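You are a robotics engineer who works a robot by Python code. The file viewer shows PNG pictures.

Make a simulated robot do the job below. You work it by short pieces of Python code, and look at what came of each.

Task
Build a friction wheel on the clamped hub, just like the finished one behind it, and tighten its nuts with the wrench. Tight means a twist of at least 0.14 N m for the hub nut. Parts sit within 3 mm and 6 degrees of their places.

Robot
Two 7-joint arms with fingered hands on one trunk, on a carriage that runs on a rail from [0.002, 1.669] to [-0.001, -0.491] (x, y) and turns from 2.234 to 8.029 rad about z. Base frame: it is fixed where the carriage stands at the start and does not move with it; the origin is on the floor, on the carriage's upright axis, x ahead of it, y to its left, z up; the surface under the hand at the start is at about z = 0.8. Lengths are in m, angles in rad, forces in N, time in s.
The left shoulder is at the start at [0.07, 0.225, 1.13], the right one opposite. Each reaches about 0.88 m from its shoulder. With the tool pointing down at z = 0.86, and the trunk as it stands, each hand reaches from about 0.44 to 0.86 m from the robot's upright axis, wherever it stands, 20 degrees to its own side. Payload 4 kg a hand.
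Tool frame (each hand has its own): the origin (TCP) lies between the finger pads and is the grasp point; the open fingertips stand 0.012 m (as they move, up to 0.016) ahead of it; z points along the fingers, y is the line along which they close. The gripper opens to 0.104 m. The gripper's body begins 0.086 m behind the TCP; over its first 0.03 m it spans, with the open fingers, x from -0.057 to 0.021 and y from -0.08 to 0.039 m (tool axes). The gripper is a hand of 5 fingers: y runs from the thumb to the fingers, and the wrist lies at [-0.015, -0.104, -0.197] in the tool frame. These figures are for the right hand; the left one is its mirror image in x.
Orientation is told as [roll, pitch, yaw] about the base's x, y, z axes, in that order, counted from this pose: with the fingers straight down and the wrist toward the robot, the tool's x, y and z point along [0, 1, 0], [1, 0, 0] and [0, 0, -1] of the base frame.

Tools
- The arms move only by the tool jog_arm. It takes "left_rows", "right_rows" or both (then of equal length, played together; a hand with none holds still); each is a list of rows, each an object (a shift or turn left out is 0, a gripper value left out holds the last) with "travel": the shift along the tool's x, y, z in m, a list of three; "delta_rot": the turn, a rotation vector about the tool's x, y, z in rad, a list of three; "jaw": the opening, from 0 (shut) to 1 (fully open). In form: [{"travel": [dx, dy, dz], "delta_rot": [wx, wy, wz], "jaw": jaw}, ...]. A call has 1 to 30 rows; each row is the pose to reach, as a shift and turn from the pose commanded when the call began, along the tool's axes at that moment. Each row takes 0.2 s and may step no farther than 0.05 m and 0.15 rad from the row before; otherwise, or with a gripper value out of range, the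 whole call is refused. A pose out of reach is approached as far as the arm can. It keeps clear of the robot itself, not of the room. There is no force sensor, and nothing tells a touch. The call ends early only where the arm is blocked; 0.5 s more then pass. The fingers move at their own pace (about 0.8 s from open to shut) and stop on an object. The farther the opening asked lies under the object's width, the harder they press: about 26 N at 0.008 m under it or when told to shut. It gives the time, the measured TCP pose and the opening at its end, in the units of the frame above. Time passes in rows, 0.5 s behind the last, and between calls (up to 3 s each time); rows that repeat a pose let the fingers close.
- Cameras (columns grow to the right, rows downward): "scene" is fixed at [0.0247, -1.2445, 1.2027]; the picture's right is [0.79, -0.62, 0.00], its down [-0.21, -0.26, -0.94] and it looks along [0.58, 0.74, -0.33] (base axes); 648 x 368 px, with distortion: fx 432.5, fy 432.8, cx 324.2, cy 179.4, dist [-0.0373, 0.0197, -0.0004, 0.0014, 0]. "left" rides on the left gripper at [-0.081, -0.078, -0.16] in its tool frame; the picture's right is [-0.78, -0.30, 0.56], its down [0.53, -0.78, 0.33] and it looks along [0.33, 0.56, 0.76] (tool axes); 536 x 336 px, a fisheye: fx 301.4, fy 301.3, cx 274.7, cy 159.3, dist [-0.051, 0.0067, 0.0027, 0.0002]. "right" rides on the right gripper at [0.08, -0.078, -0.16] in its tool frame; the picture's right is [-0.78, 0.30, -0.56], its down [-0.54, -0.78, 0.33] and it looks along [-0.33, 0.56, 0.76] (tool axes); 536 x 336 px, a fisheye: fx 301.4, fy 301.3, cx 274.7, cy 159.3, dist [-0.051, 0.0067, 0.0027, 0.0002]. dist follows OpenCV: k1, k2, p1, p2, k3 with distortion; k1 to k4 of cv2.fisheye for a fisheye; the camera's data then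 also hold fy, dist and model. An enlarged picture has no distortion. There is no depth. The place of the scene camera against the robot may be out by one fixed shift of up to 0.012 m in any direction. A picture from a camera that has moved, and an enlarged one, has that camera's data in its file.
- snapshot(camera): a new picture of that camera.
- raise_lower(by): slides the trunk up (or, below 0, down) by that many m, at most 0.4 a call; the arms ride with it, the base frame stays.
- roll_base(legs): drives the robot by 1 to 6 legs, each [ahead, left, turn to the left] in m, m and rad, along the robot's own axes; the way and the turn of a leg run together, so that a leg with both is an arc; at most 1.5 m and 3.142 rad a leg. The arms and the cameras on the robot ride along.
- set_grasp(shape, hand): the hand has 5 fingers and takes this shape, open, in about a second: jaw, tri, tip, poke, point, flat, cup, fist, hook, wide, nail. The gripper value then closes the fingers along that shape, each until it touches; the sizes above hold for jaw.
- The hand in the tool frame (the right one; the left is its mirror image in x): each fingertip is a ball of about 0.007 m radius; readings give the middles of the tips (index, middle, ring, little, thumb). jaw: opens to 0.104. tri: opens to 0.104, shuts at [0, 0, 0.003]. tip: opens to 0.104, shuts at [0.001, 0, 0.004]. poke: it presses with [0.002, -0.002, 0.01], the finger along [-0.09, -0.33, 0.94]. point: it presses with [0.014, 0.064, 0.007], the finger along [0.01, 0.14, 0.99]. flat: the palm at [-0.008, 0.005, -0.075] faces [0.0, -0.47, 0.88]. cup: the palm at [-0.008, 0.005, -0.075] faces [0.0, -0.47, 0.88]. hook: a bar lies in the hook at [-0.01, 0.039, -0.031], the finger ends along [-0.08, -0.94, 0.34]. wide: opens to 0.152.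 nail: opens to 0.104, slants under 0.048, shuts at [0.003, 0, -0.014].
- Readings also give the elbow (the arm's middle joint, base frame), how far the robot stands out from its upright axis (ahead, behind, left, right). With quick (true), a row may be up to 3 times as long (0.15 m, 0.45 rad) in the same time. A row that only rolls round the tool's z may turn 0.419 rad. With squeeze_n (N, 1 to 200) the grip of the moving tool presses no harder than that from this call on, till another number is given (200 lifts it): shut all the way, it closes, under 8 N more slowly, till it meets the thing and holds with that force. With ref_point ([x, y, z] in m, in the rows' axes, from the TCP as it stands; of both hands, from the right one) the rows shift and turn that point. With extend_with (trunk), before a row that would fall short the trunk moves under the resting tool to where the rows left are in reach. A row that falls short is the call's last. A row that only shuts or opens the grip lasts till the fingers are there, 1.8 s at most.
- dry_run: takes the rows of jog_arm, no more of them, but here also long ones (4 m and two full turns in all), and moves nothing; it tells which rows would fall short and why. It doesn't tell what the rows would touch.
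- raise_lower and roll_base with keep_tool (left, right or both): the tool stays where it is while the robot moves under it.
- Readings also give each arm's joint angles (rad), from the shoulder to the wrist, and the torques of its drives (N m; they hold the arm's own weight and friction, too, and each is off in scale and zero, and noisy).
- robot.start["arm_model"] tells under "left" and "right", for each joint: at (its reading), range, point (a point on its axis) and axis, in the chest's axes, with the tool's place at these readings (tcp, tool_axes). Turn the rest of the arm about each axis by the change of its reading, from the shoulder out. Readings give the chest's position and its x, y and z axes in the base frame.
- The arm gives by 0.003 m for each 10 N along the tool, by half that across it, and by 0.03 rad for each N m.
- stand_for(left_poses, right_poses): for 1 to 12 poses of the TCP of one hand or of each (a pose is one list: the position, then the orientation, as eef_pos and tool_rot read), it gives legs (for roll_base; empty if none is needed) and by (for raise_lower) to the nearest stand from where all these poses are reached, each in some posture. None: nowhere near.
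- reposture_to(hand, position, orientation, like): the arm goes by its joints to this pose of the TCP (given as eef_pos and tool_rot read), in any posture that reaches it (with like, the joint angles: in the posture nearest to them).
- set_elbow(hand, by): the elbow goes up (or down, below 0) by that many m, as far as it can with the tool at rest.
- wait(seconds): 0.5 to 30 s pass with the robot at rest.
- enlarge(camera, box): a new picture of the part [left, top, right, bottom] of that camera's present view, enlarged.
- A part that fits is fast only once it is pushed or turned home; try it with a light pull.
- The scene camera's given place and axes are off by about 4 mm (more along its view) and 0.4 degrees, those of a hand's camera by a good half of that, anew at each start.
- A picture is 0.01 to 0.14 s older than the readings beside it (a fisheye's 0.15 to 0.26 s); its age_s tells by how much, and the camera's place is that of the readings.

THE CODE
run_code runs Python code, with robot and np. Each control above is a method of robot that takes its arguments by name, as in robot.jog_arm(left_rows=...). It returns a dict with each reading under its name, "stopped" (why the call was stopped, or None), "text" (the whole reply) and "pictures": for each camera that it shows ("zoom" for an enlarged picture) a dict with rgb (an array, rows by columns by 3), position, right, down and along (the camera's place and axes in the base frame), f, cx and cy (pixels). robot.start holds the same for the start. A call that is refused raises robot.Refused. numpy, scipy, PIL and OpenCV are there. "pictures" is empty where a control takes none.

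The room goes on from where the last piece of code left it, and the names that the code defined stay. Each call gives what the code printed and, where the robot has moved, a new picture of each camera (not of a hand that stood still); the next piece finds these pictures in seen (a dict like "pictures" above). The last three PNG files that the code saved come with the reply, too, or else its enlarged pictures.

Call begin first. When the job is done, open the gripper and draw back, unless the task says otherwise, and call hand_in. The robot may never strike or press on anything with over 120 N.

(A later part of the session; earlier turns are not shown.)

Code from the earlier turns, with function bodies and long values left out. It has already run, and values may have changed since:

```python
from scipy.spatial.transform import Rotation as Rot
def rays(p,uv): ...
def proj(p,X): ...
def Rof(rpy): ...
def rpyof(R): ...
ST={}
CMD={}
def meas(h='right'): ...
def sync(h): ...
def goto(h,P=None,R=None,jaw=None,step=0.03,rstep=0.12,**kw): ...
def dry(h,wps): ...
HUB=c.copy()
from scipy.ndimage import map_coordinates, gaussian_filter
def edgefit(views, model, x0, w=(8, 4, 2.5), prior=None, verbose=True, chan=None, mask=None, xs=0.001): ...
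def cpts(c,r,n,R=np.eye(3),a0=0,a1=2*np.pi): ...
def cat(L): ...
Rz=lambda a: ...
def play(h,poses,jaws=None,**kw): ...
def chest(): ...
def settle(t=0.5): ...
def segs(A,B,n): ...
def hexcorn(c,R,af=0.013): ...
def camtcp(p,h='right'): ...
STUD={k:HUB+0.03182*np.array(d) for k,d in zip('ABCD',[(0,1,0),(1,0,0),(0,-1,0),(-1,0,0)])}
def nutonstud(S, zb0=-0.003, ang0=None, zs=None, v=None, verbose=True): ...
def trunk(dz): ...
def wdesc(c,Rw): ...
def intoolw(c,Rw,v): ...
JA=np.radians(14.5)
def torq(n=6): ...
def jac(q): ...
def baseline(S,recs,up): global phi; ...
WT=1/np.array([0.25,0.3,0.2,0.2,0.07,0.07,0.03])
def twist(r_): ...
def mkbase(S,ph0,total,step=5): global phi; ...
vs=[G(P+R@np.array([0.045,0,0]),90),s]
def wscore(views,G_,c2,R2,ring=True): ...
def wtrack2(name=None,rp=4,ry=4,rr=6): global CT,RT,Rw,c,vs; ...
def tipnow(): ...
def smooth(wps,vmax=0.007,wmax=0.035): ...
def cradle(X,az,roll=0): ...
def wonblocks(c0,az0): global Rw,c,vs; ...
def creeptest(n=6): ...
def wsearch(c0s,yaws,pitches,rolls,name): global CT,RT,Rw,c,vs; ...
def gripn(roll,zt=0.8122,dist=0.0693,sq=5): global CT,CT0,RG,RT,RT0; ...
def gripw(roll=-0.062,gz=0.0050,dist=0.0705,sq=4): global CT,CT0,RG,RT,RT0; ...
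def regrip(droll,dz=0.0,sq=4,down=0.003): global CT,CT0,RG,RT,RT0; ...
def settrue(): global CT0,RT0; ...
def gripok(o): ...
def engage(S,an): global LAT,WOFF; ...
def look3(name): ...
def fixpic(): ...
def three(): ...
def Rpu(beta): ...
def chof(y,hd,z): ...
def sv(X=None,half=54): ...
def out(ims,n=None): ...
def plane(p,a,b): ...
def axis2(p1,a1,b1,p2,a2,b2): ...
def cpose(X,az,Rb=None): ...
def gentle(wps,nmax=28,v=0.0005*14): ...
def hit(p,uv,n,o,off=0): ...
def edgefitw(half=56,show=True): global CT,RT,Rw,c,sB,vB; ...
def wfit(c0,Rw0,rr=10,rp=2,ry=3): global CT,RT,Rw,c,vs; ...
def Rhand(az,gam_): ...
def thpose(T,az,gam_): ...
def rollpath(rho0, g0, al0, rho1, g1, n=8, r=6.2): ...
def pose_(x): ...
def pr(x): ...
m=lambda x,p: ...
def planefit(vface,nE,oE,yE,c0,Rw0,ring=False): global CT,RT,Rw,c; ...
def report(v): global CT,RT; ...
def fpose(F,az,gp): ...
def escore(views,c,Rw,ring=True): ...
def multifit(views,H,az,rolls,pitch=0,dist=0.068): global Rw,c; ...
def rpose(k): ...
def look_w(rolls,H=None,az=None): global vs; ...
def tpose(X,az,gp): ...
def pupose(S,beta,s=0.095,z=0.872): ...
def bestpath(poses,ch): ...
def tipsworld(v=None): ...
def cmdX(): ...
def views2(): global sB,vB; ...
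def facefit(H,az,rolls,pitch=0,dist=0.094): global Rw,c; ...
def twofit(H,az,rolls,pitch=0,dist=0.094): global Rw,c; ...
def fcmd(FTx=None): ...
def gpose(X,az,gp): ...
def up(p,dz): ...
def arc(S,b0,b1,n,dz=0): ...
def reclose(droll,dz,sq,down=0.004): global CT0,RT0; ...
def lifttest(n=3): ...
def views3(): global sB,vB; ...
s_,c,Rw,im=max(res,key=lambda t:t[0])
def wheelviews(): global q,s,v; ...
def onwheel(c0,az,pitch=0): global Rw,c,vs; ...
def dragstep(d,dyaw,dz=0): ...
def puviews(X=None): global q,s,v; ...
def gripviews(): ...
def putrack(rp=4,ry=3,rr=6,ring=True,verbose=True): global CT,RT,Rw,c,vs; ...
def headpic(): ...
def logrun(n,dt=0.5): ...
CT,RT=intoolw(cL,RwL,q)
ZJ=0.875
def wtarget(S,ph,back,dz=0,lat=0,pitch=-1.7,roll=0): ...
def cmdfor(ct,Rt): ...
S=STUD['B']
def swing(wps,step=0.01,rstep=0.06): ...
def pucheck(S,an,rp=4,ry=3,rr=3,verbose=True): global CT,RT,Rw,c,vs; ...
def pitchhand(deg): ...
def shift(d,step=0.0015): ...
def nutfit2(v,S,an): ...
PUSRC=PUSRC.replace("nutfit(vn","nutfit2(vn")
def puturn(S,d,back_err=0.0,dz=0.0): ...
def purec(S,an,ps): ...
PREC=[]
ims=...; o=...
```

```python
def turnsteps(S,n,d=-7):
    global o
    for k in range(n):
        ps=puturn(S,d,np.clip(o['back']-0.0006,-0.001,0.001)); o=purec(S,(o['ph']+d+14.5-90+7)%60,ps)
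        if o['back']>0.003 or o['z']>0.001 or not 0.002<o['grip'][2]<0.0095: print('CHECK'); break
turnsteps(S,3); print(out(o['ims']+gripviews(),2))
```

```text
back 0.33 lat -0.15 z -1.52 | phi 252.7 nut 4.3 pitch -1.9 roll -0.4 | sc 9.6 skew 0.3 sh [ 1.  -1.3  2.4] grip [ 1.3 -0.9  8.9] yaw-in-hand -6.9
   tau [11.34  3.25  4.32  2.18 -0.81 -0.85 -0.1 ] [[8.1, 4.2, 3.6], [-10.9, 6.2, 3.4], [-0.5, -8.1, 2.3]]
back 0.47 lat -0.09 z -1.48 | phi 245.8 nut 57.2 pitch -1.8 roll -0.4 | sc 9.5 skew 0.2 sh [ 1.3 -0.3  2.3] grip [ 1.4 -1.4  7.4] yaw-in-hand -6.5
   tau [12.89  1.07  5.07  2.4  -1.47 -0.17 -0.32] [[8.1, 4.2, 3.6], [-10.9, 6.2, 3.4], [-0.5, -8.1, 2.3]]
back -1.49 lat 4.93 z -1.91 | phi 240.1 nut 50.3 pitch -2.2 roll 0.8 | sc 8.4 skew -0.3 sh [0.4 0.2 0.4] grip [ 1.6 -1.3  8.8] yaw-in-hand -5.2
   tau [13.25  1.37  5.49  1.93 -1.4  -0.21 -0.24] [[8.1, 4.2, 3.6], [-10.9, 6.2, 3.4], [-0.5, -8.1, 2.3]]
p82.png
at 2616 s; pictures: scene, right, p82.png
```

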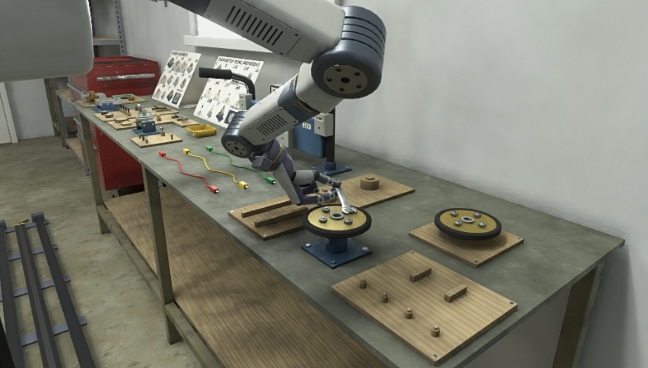

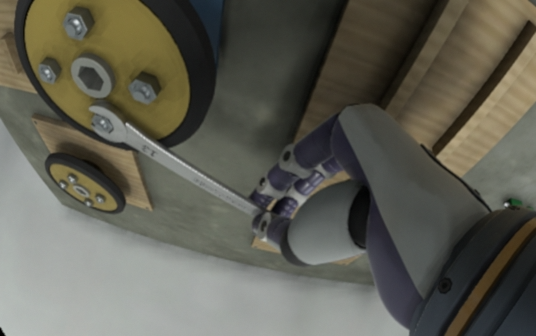

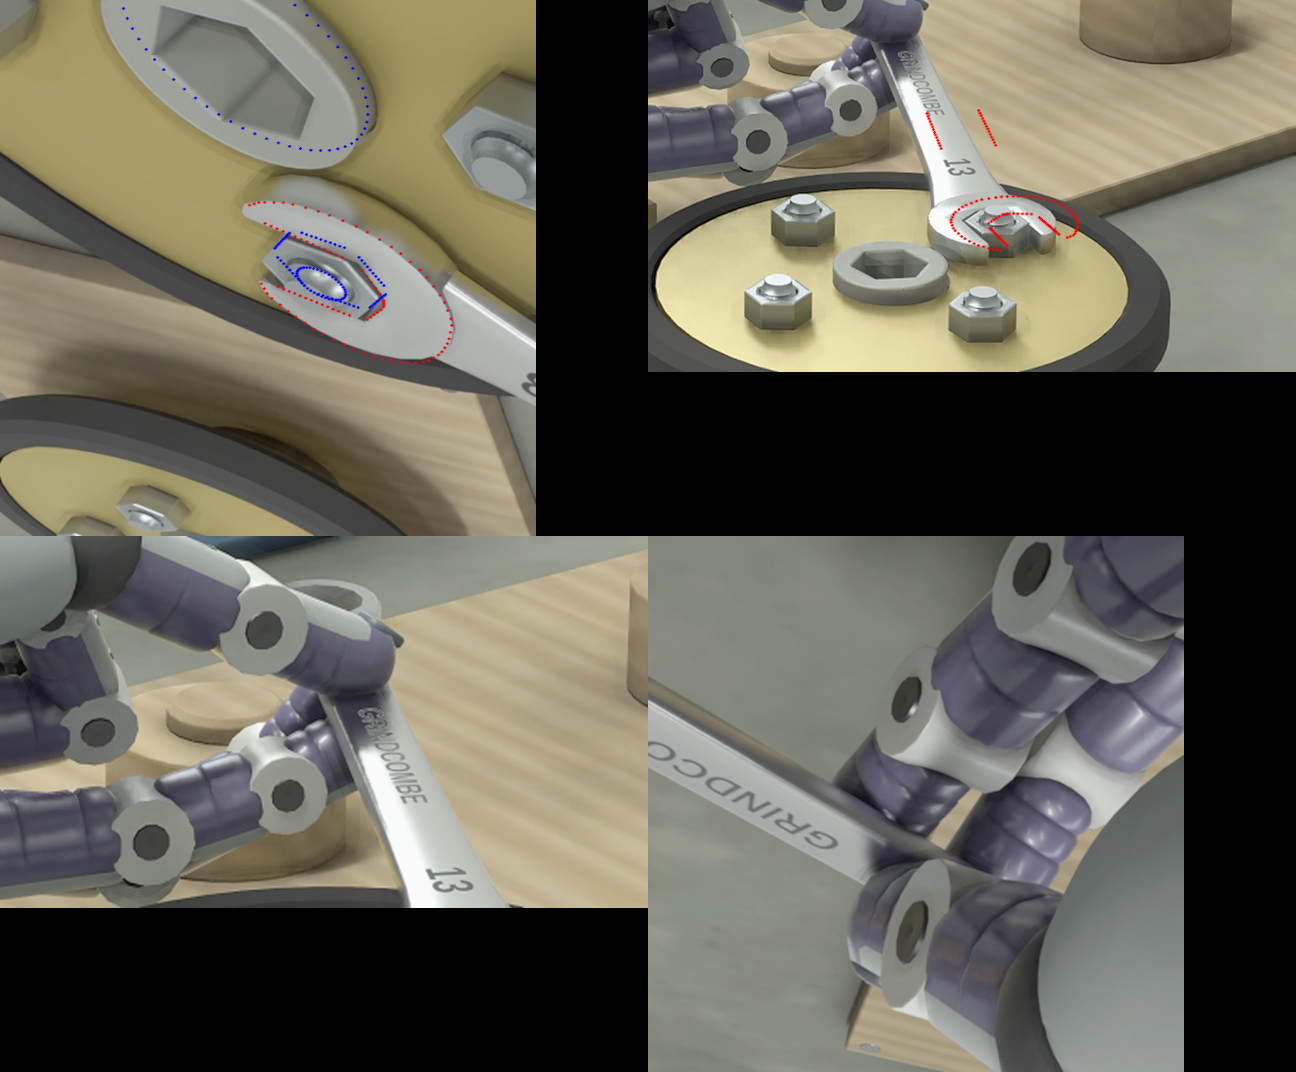

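```python
import inspect
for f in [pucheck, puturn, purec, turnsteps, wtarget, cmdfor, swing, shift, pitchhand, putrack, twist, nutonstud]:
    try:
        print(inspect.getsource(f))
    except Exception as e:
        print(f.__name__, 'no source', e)
print(meas())
```

```text
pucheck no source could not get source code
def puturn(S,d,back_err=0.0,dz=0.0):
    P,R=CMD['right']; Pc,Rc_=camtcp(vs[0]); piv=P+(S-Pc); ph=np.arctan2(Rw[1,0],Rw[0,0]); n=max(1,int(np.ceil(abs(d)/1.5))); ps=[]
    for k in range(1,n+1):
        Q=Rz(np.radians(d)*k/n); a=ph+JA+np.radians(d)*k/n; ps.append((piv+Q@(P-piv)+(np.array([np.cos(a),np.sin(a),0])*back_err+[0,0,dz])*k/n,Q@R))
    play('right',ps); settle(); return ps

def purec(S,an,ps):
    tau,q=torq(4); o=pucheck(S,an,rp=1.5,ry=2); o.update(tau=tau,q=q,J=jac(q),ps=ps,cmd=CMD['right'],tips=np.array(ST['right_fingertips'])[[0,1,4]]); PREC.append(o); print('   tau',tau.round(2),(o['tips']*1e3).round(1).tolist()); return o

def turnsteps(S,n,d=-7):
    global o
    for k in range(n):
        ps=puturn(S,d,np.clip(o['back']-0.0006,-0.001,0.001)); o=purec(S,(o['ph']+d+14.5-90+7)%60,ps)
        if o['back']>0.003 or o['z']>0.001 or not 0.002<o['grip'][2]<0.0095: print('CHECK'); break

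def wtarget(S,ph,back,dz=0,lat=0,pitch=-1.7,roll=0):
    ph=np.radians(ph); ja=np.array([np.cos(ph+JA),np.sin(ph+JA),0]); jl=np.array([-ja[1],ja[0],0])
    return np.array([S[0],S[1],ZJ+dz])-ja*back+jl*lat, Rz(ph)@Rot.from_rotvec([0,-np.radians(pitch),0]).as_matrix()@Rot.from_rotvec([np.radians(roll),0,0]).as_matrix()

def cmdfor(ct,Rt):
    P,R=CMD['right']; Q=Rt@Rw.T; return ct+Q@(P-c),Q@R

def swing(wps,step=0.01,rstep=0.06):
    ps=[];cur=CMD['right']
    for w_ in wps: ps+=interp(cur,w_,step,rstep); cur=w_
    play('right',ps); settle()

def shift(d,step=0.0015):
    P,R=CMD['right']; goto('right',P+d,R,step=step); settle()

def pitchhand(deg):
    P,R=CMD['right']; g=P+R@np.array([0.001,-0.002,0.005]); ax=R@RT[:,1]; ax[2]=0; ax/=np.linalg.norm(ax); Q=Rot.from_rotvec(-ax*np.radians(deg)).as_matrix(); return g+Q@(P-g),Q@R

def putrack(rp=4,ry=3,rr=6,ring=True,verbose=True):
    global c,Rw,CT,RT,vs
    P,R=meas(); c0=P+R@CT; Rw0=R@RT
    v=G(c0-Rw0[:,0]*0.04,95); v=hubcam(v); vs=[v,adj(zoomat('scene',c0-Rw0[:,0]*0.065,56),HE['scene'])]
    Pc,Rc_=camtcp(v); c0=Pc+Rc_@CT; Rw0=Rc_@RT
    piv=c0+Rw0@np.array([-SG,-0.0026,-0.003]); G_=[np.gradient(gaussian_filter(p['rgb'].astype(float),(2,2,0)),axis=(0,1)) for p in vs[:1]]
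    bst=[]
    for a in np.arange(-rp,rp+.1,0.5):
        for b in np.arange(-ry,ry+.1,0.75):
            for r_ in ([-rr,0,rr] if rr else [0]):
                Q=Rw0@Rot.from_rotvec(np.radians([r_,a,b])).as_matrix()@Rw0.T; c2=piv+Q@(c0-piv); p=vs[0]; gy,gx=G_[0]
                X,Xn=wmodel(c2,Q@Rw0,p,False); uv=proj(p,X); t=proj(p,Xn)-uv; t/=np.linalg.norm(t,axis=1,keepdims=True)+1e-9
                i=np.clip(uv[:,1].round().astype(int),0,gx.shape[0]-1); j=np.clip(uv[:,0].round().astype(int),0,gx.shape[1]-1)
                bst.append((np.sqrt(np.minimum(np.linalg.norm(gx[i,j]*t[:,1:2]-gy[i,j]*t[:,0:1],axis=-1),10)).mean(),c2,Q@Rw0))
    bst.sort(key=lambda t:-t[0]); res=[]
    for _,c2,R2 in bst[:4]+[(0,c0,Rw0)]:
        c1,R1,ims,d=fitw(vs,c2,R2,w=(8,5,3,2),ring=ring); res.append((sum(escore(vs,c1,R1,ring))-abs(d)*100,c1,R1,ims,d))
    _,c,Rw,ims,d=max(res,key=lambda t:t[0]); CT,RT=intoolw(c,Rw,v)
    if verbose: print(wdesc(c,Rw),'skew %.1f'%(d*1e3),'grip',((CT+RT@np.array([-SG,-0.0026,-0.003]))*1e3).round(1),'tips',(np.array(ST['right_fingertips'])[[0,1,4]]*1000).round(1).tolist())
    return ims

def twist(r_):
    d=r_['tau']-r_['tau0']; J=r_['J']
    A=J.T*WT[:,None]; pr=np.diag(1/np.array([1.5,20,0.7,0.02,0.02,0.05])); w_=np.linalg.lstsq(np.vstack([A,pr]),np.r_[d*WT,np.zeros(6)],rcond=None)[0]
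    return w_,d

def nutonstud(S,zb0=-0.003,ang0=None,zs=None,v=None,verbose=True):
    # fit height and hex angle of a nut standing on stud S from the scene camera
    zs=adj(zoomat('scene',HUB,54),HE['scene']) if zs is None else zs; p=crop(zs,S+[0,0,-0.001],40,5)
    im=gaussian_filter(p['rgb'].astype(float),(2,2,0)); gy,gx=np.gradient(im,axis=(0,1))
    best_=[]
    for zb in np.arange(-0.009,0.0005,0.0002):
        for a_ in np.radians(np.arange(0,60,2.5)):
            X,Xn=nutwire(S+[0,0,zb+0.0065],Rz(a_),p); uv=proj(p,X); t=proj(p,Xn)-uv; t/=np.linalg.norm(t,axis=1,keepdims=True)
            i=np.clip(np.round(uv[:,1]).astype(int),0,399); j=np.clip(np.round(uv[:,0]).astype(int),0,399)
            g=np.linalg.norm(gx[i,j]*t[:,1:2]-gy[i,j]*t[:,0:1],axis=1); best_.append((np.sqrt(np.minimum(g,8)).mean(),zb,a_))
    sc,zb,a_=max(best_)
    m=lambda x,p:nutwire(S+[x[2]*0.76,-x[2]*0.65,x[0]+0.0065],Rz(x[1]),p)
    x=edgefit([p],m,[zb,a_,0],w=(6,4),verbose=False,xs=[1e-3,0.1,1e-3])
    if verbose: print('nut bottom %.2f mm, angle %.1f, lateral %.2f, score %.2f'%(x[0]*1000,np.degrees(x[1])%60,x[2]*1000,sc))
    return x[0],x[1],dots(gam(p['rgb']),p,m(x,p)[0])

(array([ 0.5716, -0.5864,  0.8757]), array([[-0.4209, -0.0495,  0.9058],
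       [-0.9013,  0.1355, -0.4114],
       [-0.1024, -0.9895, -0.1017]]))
at 2616 s; pictures: none, as the robot has not moved
```

```python
for r in PREC: print({k:(np.round(r[k],4) if k in('back','lat','z','ph','grip') else None) for k in ('back','lat','z','ph','grip')}, r['tau'].round(2))
print(PREC[-2].keys())
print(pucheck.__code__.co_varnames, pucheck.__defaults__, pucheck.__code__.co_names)
print(wdesc(c,Rw)); print(CT,RT)
```

```text
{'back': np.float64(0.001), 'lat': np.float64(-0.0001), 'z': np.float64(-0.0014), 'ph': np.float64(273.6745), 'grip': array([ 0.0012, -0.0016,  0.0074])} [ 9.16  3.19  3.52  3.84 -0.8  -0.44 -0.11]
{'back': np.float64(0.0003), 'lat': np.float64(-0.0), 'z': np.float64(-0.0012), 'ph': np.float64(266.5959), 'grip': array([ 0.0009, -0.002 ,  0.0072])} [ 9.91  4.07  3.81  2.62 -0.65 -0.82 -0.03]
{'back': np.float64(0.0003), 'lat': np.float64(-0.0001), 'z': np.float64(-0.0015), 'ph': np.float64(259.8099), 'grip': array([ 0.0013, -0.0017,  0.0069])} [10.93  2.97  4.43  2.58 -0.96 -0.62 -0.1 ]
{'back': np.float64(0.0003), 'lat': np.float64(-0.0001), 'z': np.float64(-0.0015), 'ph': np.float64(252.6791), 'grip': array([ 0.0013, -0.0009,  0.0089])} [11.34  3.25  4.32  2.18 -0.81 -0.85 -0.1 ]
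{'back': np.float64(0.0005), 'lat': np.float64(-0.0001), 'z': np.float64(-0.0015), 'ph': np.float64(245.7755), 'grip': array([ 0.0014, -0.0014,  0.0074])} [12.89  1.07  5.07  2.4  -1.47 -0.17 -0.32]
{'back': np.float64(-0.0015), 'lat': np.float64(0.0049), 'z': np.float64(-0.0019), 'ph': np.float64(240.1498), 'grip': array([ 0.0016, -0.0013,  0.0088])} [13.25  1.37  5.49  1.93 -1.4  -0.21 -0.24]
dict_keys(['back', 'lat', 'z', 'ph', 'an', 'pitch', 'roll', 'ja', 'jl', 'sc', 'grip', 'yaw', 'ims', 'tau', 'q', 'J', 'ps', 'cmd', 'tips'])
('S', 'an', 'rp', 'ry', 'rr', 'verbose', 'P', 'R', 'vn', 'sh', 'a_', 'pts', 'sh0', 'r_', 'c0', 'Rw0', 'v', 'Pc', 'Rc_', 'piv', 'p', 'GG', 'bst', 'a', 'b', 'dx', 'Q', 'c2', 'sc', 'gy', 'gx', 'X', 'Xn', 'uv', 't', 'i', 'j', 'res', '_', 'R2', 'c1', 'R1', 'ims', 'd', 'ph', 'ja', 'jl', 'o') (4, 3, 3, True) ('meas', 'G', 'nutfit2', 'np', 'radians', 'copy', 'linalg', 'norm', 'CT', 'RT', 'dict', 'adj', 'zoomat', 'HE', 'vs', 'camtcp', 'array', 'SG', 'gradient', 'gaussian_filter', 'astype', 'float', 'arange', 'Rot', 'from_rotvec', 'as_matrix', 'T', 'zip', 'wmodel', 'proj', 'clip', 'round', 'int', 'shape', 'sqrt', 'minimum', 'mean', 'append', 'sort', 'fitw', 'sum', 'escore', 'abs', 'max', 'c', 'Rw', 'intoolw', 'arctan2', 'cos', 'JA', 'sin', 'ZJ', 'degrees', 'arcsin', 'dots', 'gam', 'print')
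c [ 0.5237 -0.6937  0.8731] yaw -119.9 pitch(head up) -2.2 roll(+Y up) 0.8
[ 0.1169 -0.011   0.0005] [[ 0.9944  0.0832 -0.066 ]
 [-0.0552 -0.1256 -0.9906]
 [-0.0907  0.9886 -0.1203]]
at 2616 s; pictures: none, as the robot has not moved
```

```python
S=STUD['B']; print(S, ZJ, JA)
ct,Rt=wtarget(S,239.0,0.0004,-0.0015,0,-2,0)
c,Rw=ct,Rt
CT,RT=intoolw(c,Rw,vs[0])
o=pucheck(S,(239+14.5-90+7)%60,rp=1.5,ry=2)
out(o['ims'],2)
```

```text
[ 0.5194 -0.6909  0.877 ] 0.875 0.2530727415391778
back -1.37 lat 4.26 z -1.45 | phi 240.4 nut 50.5 pitch -2.3 roll 0.6 | sc 8.1 skew 0.6 sh [0.4 0.2 0.3] grip [ 1.4 -1.8  7.6] yaw-in-hand -5.0
at 2616 s; pictures: p83.png
```

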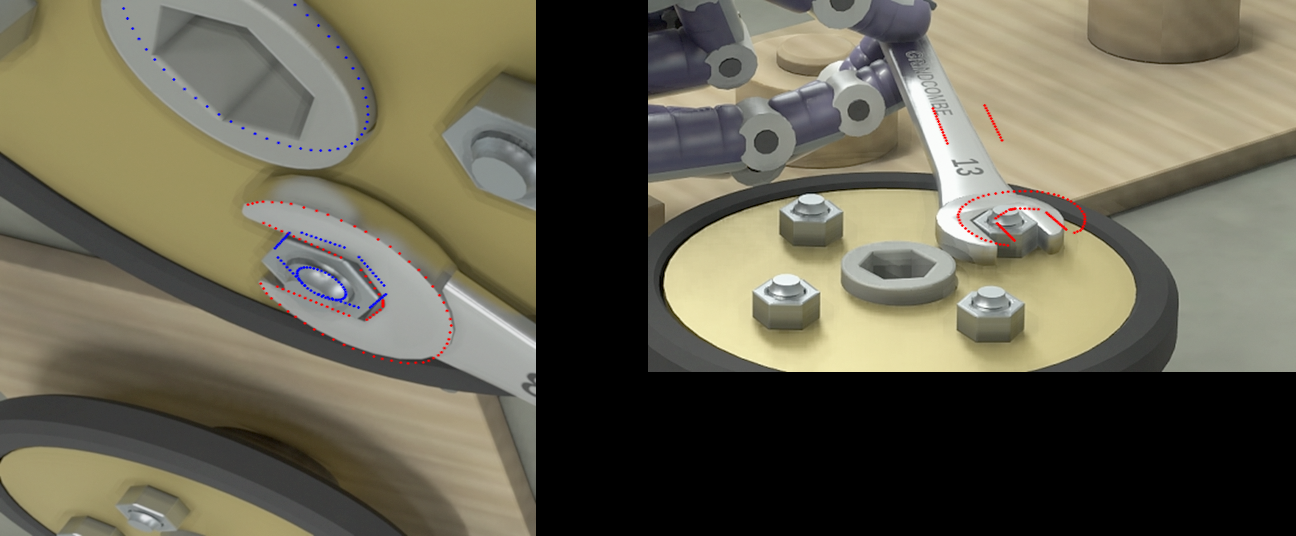

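```python
c,Rw=wtarget(S,239.3,0.0004,-0.0015,0,-2,0)
CT,RT=intoolw(c,Rw,vs[0]); print(CT)
ps=puturn(S,+3.5)
o=pucheck(S,50,rp=1.5,ry=2)
print(torq(4)[0].round(2))
out(o['ims'],2)
```

```text
[ 0.1158 -0.0107 -0.0047]
back -0.86 lat -0.48 z -0.08 | phi 240.9 nut 50.0 pitch -0.3 roll 1.0 | sc 9.1 skew -0.6 sh [2.3 0.7 2.7] grip [ 2.4 -1.2  9.7] yaw-in-hand -8.0
[11.91  1.82  4.66  2.61 -0.77 -0.63 -0.14]
at 2619 s; pictures: scene, right, p84.png
```

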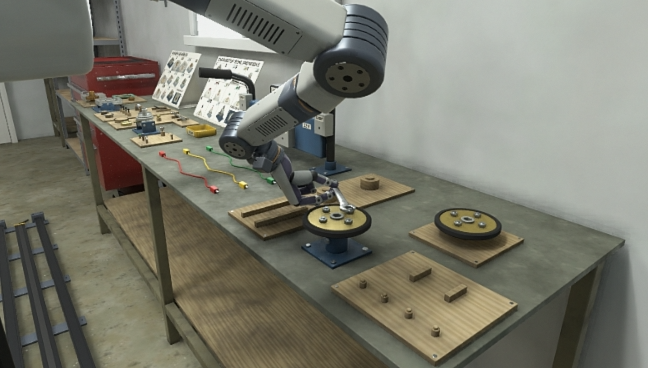

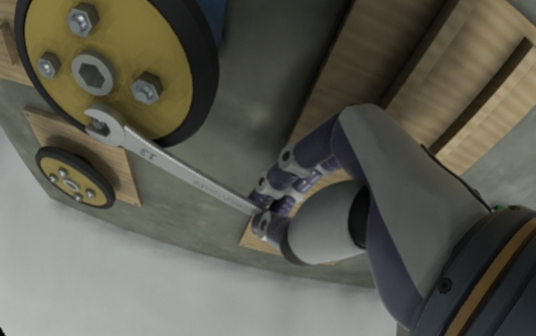

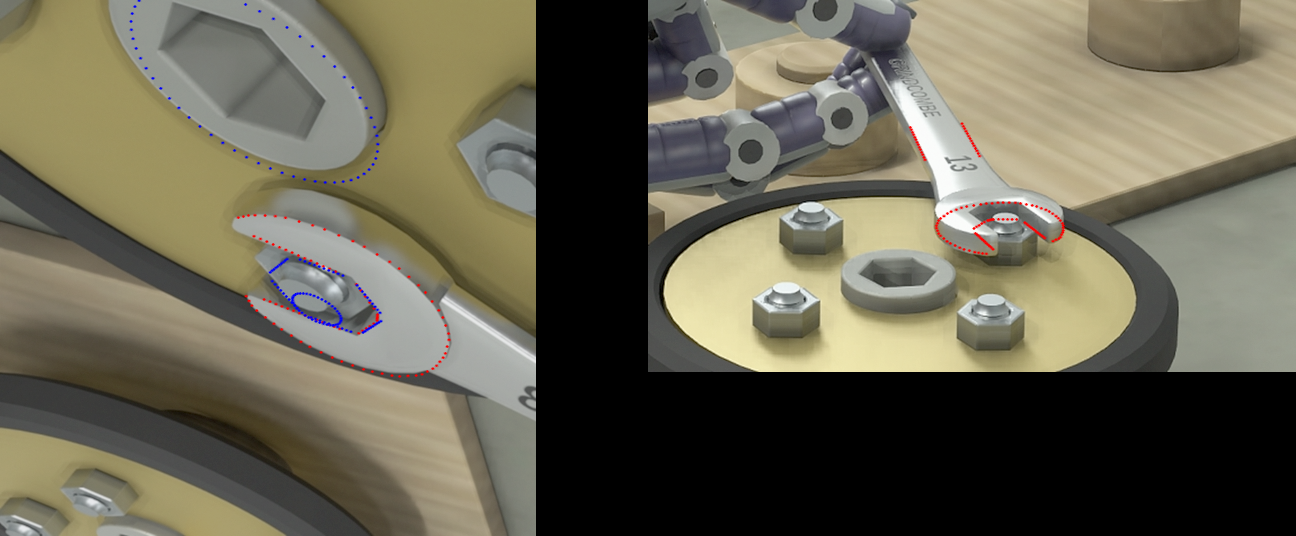

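```python
P0,R0=CMD['right']
shift(-o['ja']*0.004+np.array([0,0,0.002]))
trunk(0.018)
shift(o['ja']*0.004-np.array([0,0,0.002]))
ims=putrack()
z,a,im=nutonstud(S)
out(ims+[im],3)
```

```text
c [ 0.6177 -0.5923  0.8513] yaw -113.4 pitch(head up) 0.2 roll(+Y up) 7.6 skew -0.5 grip [-120.8   53.9   57.9] tips [[8.7, 4.8, 3.9], [-6.3, 5.5, 4.5], [0.6, -7.5, 3.7]]
nut bottom -8.85 mm, angle 48.4, lateral -0.09, score 1.80
at 2623 s; pictures: scene, right, left, p85.png
```

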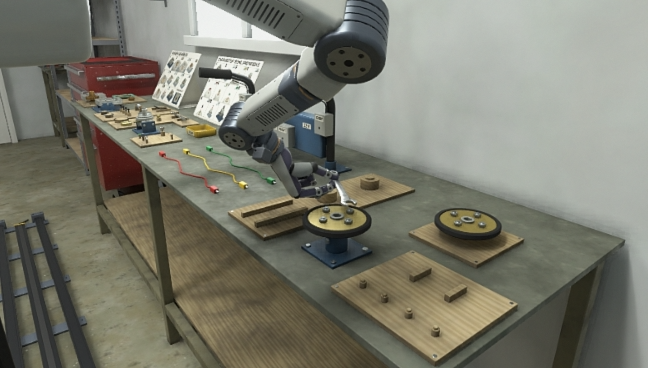

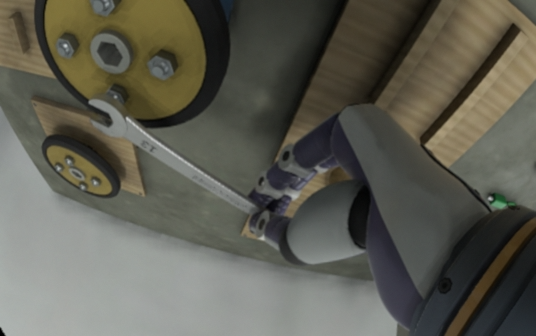

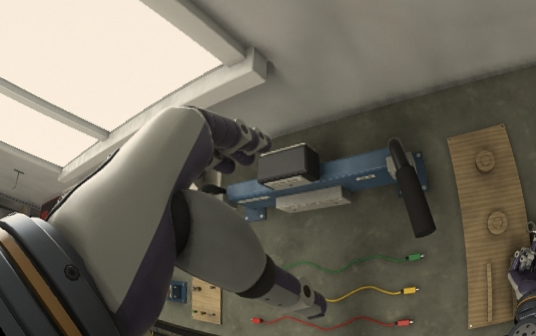

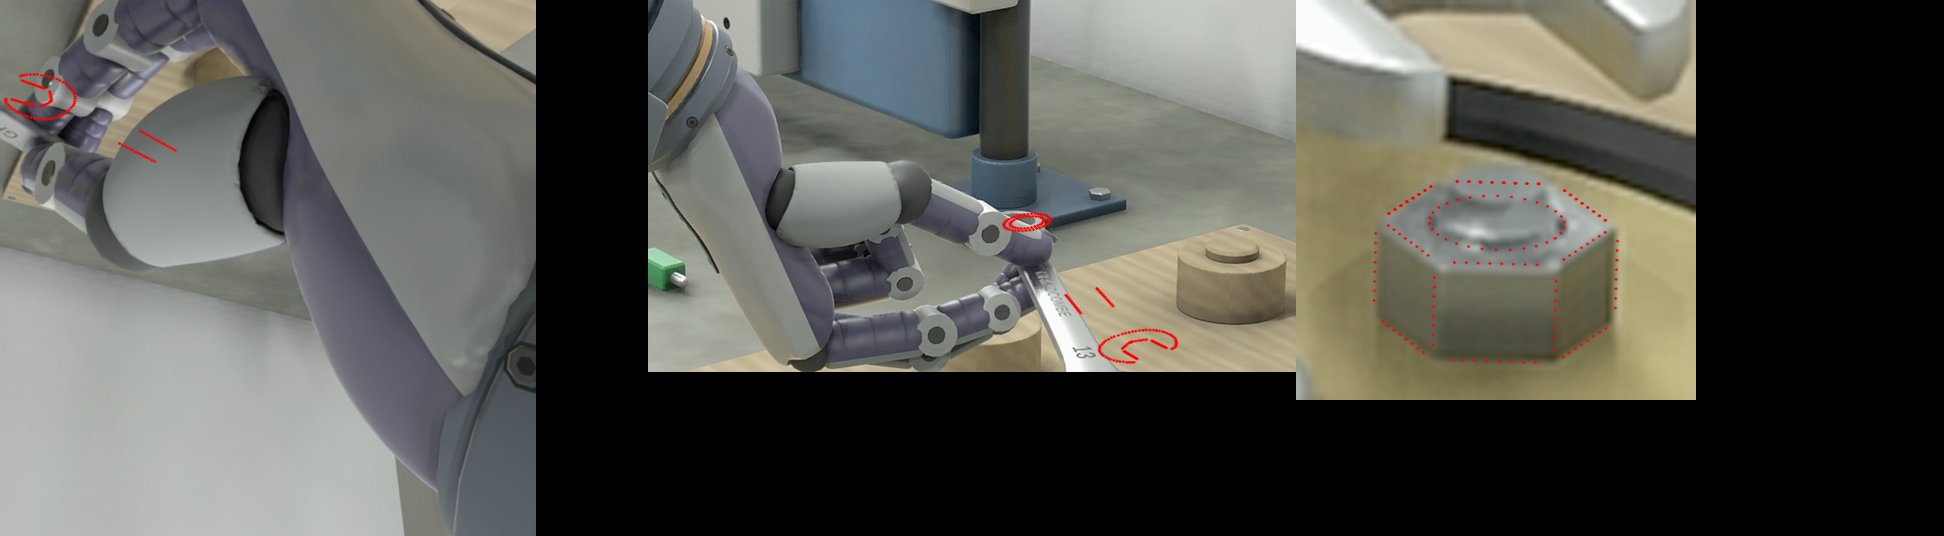

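```python
print(CMD['right'][0], PREC[-1]['cmd'][0], chest() if callable(chest) else chest)
print([None if r['ps'] is None else len(r['ps']) for r in PREC])
CT=np.array([0.1158,-0.0107,-0.0047]); c_,R_=wtarget(S,239.3,0.0004,-0.0015,0,-2,0); RT=PREC[-1]['cmd'][1].T@R_; print(RT)
dz=np.array([0,0,0.018])
P,R=PREC[0]['cmd']
# overshoot a little so that the first pose is approached in the stroke direction
Q=Rz(np.radians(3)); piv=S.copy()
swing([(piv+Q@(P-piv)+dz,Q@R)]); swing([(P+dz,R)],rstep=0.026)
PREC[0]['tau0'],q0=torq(4); print((q0-PREC[0]['q']).round(3))
for r in PREC[1:]:
    play('right',[(p+dz,R_) for p,R_ in r['ps']]); settle(); r['tau0'],q0=torq(4); print((q0-r['q']).round(3),(r['tau']-r['tau0']).round(2))
```

```text
[ 0.5702 -0.5779  0.8953] [ 0.5766 -0.5809  0.8773] (array([ 0.0005, -0.486 ,  1.3317]), array([[ 0.9314, -0.3641,  0.    ],
       [ 0.3641,  0.9314,  0.    ],
       [ 0.    ,  0.    ,  1.    ]]))
[1, 5, 5, 5, 5, 5]
[[ 0.993   0.0963 -0.0685]
 [-0.0571 -0.1167 -0.9915]
 [-0.1035  0.9885 -0.1104]]
[-0.004  0.015  0.014  0.014 -0.001  0.007 -0.01 ]
[-0.004  0.014  0.012  0.015 -0.003  0.002 -0.011] [ 0.14  1.22 -0.26 -1.04  0.19 -0.31  0.12]
[-0.004  0.01   0.012  0.013  0.002 -0.002 -0.012] [ 0.59  0.39  0.27 -0.78 -0.14 -0.08  0.07]
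[-0.027  0.007  0.037 -0.004 -0.009  0.004 -0.021] [ 0.34  0.77 -0.02 -0.86  0.   -0.32  0.05]
[-0.028  0.008  0.031  0.003 -0.019  0.    -0.016] [ 1.47 -1.15  0.56 -0.59 -0.67  0.43 -0.16]
[-0.019  0.008  0.033  0.002 -0.012  0.004 -0.024] [ 1.49 -0.47  0.75 -0.53 -0.63  0.4  -0.06]
at 2650 s; pictures: scene, right
```

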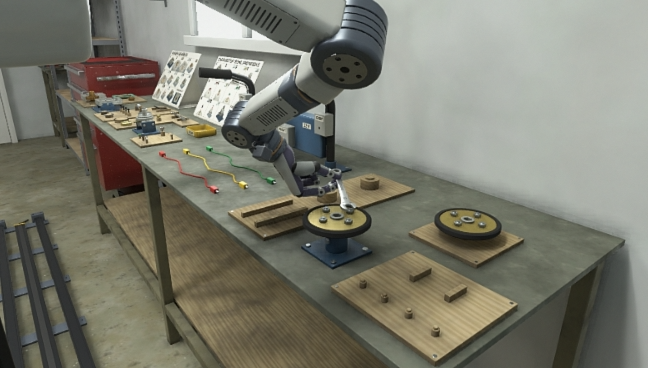

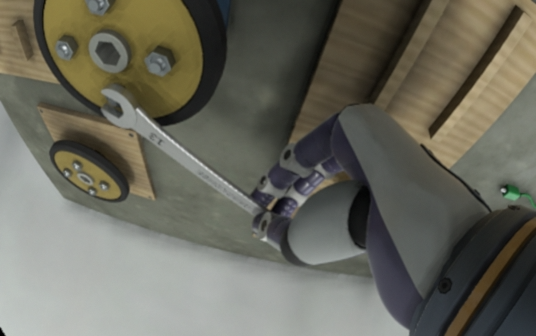

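```python
print(WT)
def twist2(r,S,pr=(6,6,6,0.25,0.25,0.25)):
    d=r['tau']-r['tau0']; J=r['J']; P,R=r['cmd']
    A=J.T*WT[:,None]; w_=np.linalg.lstsq(np.vstack([A,np.diag(1/np.array(pr))]),np.r_[d*WT,np.zeros(6)],rcond=None)[0]
    return w_
for r in PREC:
    print((r['tau']-r['tau0']).round(2), twist2(r,S).round(2))
```

```text
[ 4.      3.3333  5.      5.     14.2857 14.2857 33.3333]
[-0.   -0.21 -0.27  0.06  0.03  0.04  0.04] [-0.06  0.34 -0.27  0.05  0.01  0.04]
[ 0.14  1.22 -0.26 -1.04  0.19 -0.31  0.12] [ 2.06  0.63  1.68  0.02 -0.03  0.09]
[ 0.59  0.39  0.27 -0.78 -0.14 -0.08  0.07] [0.17 0.64 2.13 0.07 0.01 0.09]
[ 0.34  0.77 -0.02 -0.86  0.   -0.32  0.05] [ 0.8   0.18  1.65  0.08  0.07 -0.01]
[ 1.47 -1.15  0.56 -0.59 -0.67  0.43 -0.16] [-3.25  1.63  2.54  0.2  -0.04 -0.03]
[ 1.49 -0.47  0.75 -0.53 -0.63  0.4  -0.06] [-2.77  0.84  2.53  0.03 -0.04  0.09]
at 2650 s; pictures: none, as the robot has not moved
```

```python
PRECB=PREC
Pm,Rm=meas(); c=Pm+Rm@CT; Rw=Rm@RT; print(wdesc(c,Rw))
S=STUD['A']
z,a,im=nutonstud(S)
wp=cmdfor(*wtarget(S,304.5,0.019,0.020))
print(wp[0]); print(dry('right',[wp]))
```

```text
c [ 0.6214 -0.496   0.9506] yaw 59.4 pitch(head up) 32.7 roll(+Y up) -56.4
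nut bottom -8.74 mm, angle 47.8, lateral -0.14, score 2.23
[ 0.4057 -0.5588  0.8943]
every row is in reach
right fingertips at the last pose, as now bent (base frame): [[0.398, -0.554, 0.889], [0.414, -0.563, 0.889], [0.422, -0.58, 0.959], [0.432, -0.585, 0.964], [0.4, -0.57, 0.891]]
at 2650 s; pictures: scene, 5478_zoom.png
```

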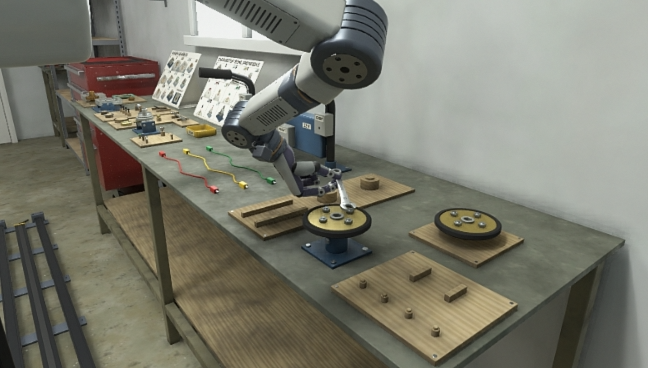

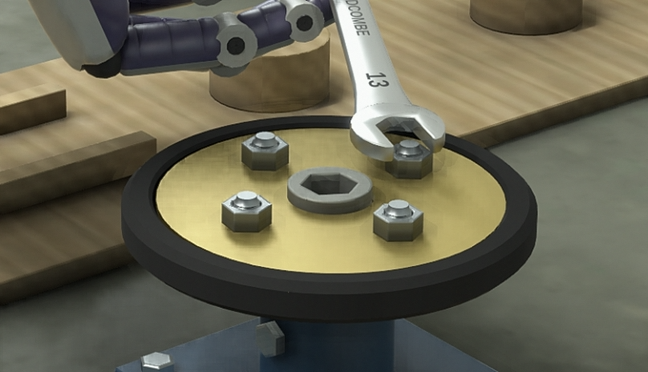

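```python
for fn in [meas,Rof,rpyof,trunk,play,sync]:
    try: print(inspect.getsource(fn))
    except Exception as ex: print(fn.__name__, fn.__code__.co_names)
import types
used=set()
def names(co):
    s=set(co.co_names)
    for k in co.co_consts:
        if isinstance(k,types.CodeType): s|=names(k)
    return s
mine=['f','e','r','z','a','im','P0','R0','dz','Q','piv','P','R','c_','R_','q0','ct','Rt','ps','Pm','Rm','wp','S','ims','fn','ex','k']
for n_,fn_ in list(globals().items()):
    if isinstance(fn_,types.FunctionType) and fn_.__globals__ is globals():
        hit=[m for m in mine if m in names(fn_.__code__)]
        if hit: print(n_,hit)
```

```text
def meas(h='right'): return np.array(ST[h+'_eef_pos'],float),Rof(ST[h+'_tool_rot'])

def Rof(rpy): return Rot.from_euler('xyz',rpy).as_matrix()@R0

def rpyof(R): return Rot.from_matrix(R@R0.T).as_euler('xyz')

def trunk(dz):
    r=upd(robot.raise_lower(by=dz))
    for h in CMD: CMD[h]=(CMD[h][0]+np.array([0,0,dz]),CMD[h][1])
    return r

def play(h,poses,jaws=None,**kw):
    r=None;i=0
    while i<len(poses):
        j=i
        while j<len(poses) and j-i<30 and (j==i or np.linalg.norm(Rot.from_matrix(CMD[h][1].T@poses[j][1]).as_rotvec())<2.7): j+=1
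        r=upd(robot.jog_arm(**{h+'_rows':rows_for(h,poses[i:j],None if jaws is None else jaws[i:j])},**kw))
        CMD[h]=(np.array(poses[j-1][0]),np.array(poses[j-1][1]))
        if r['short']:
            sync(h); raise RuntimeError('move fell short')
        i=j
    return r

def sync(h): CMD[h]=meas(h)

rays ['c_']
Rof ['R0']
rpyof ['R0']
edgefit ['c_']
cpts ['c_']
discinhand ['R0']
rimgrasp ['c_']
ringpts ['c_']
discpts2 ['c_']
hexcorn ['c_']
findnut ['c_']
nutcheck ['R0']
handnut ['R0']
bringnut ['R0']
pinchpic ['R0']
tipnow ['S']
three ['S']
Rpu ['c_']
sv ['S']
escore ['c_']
at 2650 s; pictures: none, as the robot has not moved
```

```python
R0=np.array([[0,1,0],[1,0,0],[0,0,-1.]])
Pm,Rm=meas(); c=Pm+Rm@CT; Rw=Rm@RT; print(wdesc(c,Rw)); print(Pm-CMD['right'][0])
ims=putrack(); print(CT)
out(ims,2)
```

```text
c [ 0.521  -0.6895  0.8931] yaw -120.5 pitch(head up) -2.0 roll(+Y up) 0.1
[-0.0033 -0.0047 -0.0013]
c [ 0.5192 -0.6874  0.882 ] yaw -121.5 pitch(head up) -7.2 roll(+Y up) -0.7 skew -0.7 grip [ 0.8 -2.9  5.1] tips [[7.8, 6.0, 4.0], [-10.1, 6.2, 4.5], [-0.7, -7.2, 2.2]]
[ 0.1164 -0.0022 -0.0058]
at 2650 s; pictures: p86.png
```

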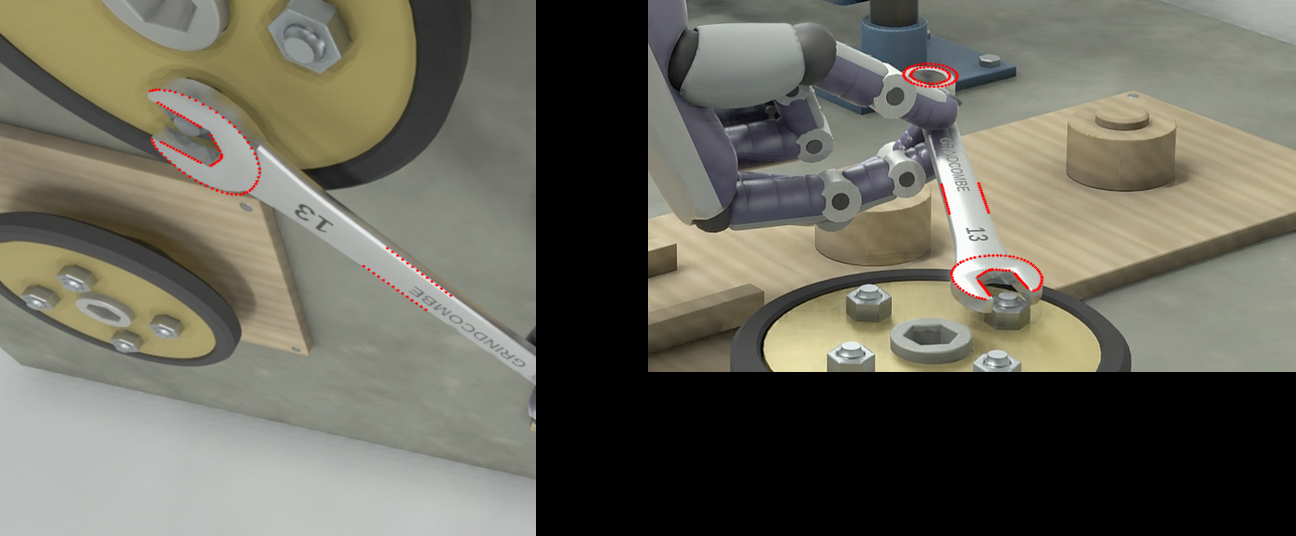

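```python
trunk(0.012); c=c+[0,0,0.012]
S=STUD['A']; an=47.8
wp=cmdfor(*wtarget(S,an+90-14.5+180,0.019,0.022))
print(wp[0])
swing([wp])
o=pucheck(S,an)
out(o['ims'],2)
```

```text
[ 0.4013 -0.5484  0.8986]
back 20.51 lat -3.03 z 27.35 | phi 300.0 nut 47.8 pitch 4.1 roll -2.0 | sc 6.4 skew 0.2 sh [1.9 0.6 2.7] grip [ 4.8  1.9 15.4] yaw-in-hand -10.3
at 2655 s; pictures: scene, right, left, p87.png
```

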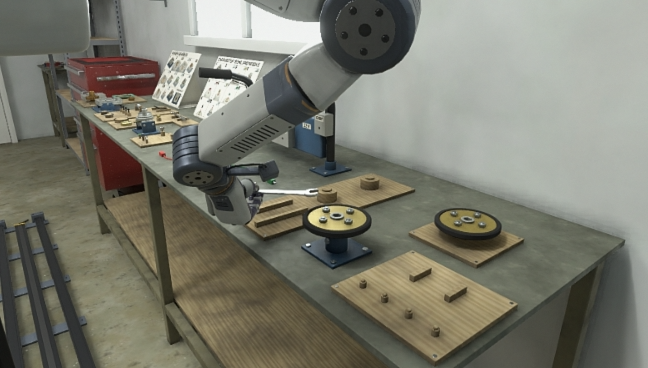

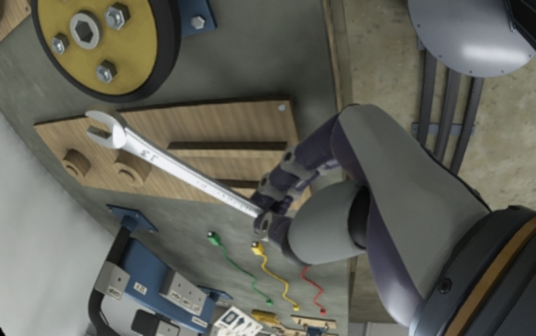

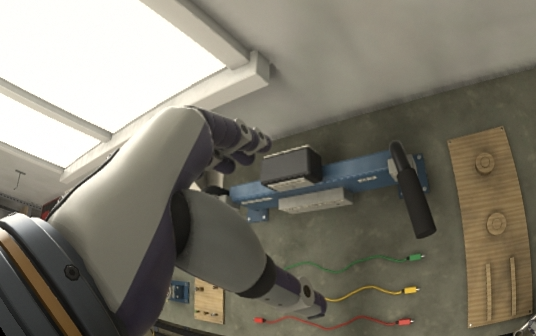

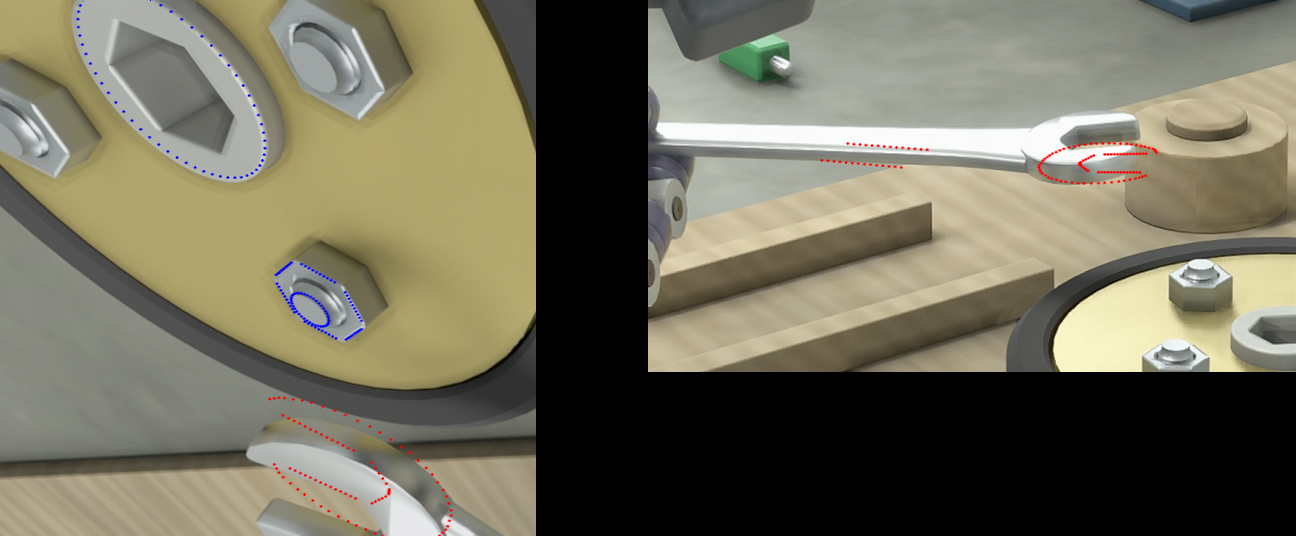

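```python
CT=np.array([0.1158,-0.0127,-0.0047]); c_t,R_t=wtarget(STUD['B'],239.3,0.0004,-0.0015,0,-1,0); RT=PRECB[-1]['cmd'][1].T@R_t
CT0,RT0=CT.copy(),RT.copy()
o=pucheck(S,an)
print(CT)
out(o['ims'],2)
```

```text
back 24.41 lat -0.18 z 35.23 | phi 306.4 nut 47.8 pitch 4.2 roll 4.8 | sc 7.6 skew -1.2 sh [1.9 0.6 2.8] grip [-0.2 -4.2  1.9] yaw-in-hand -3.9
[ 0.1151 -0.0165 -0.004 ]
at 2655 s; pictures: p88.png
```

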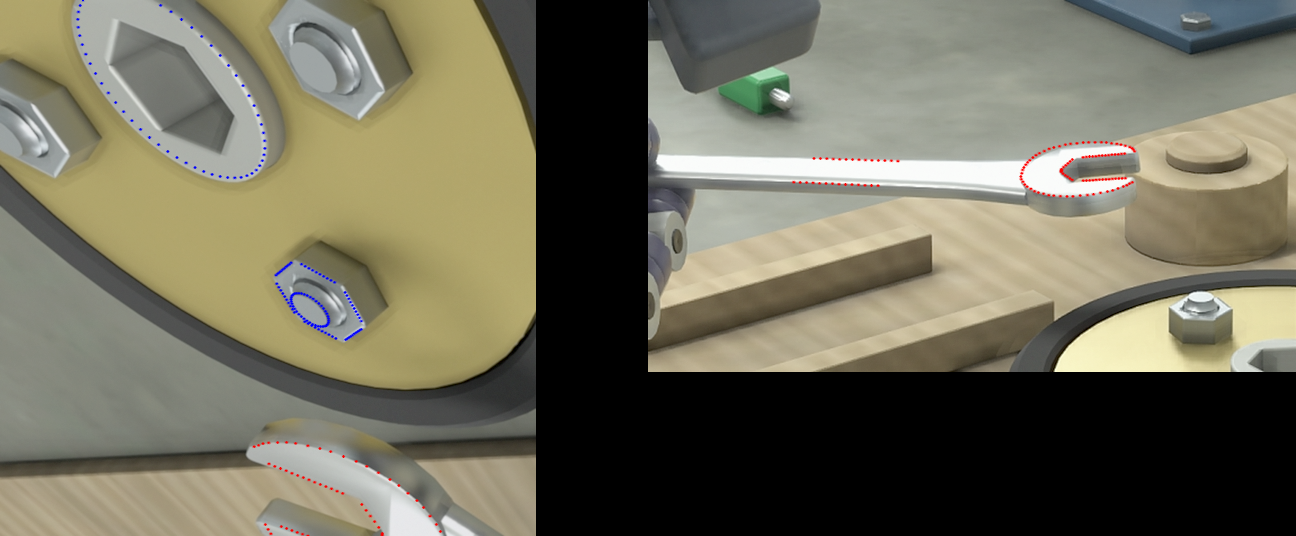

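```python
PH=an+90-14.5+180
swing([cmdfor(*wtarget(S,PH,0.019,0.009,pitch=-1,roll=2))])
o=pucheck(S,an); print(CT)
out(o['ims'],2)
```

```text
back 18.52 lat -3.87 z -0.34 | phi 299.8 nut 47.8 pitch -3.6 roll 0.9 | sc 10.5 skew 0.2 sh [1.4 0.8 2.4] grip [ 0.9 -2.1  5.8] yaw-in-hand -6.8
[ 0.1162 -0.0075 -0.0059]
at 2657 s; pictures: scene, right, p89.png
```

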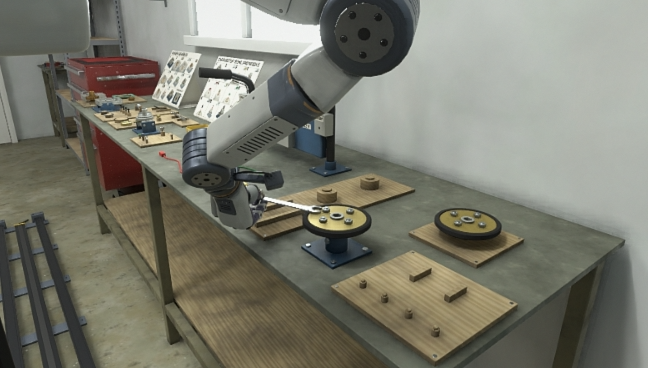

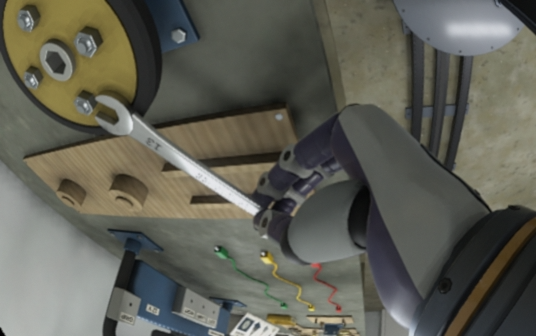

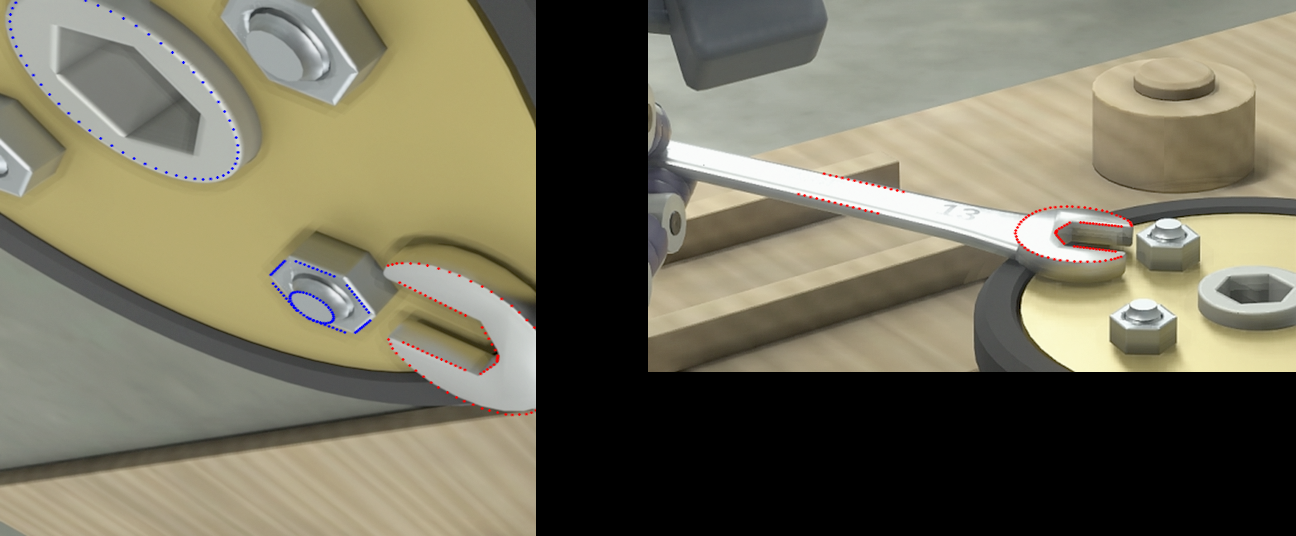

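```python
swing([cmdfor(*wtarget(S,PH,0.016,-0.0008,pitch=-2.5,roll=0.9))],step=0.0015,rstep=0.02)
o=pucheck(S,an); print(CT)
out(o['ims'],2)
```

```text
back 15.48 lat -2.65 z -0.32 | phi 302.5 nut 47.8 pitch -2.3 roll 0.8 | sc 10.4 skew 0.2 sh [1.8 0.3 2.7] grip [ 0.7 -2.6  4.9] yaw-in-hand -7.6
[ 0.1159 -0.0082 -0.0084]
at 2659 s; pictures: scene, right, p90.png
```

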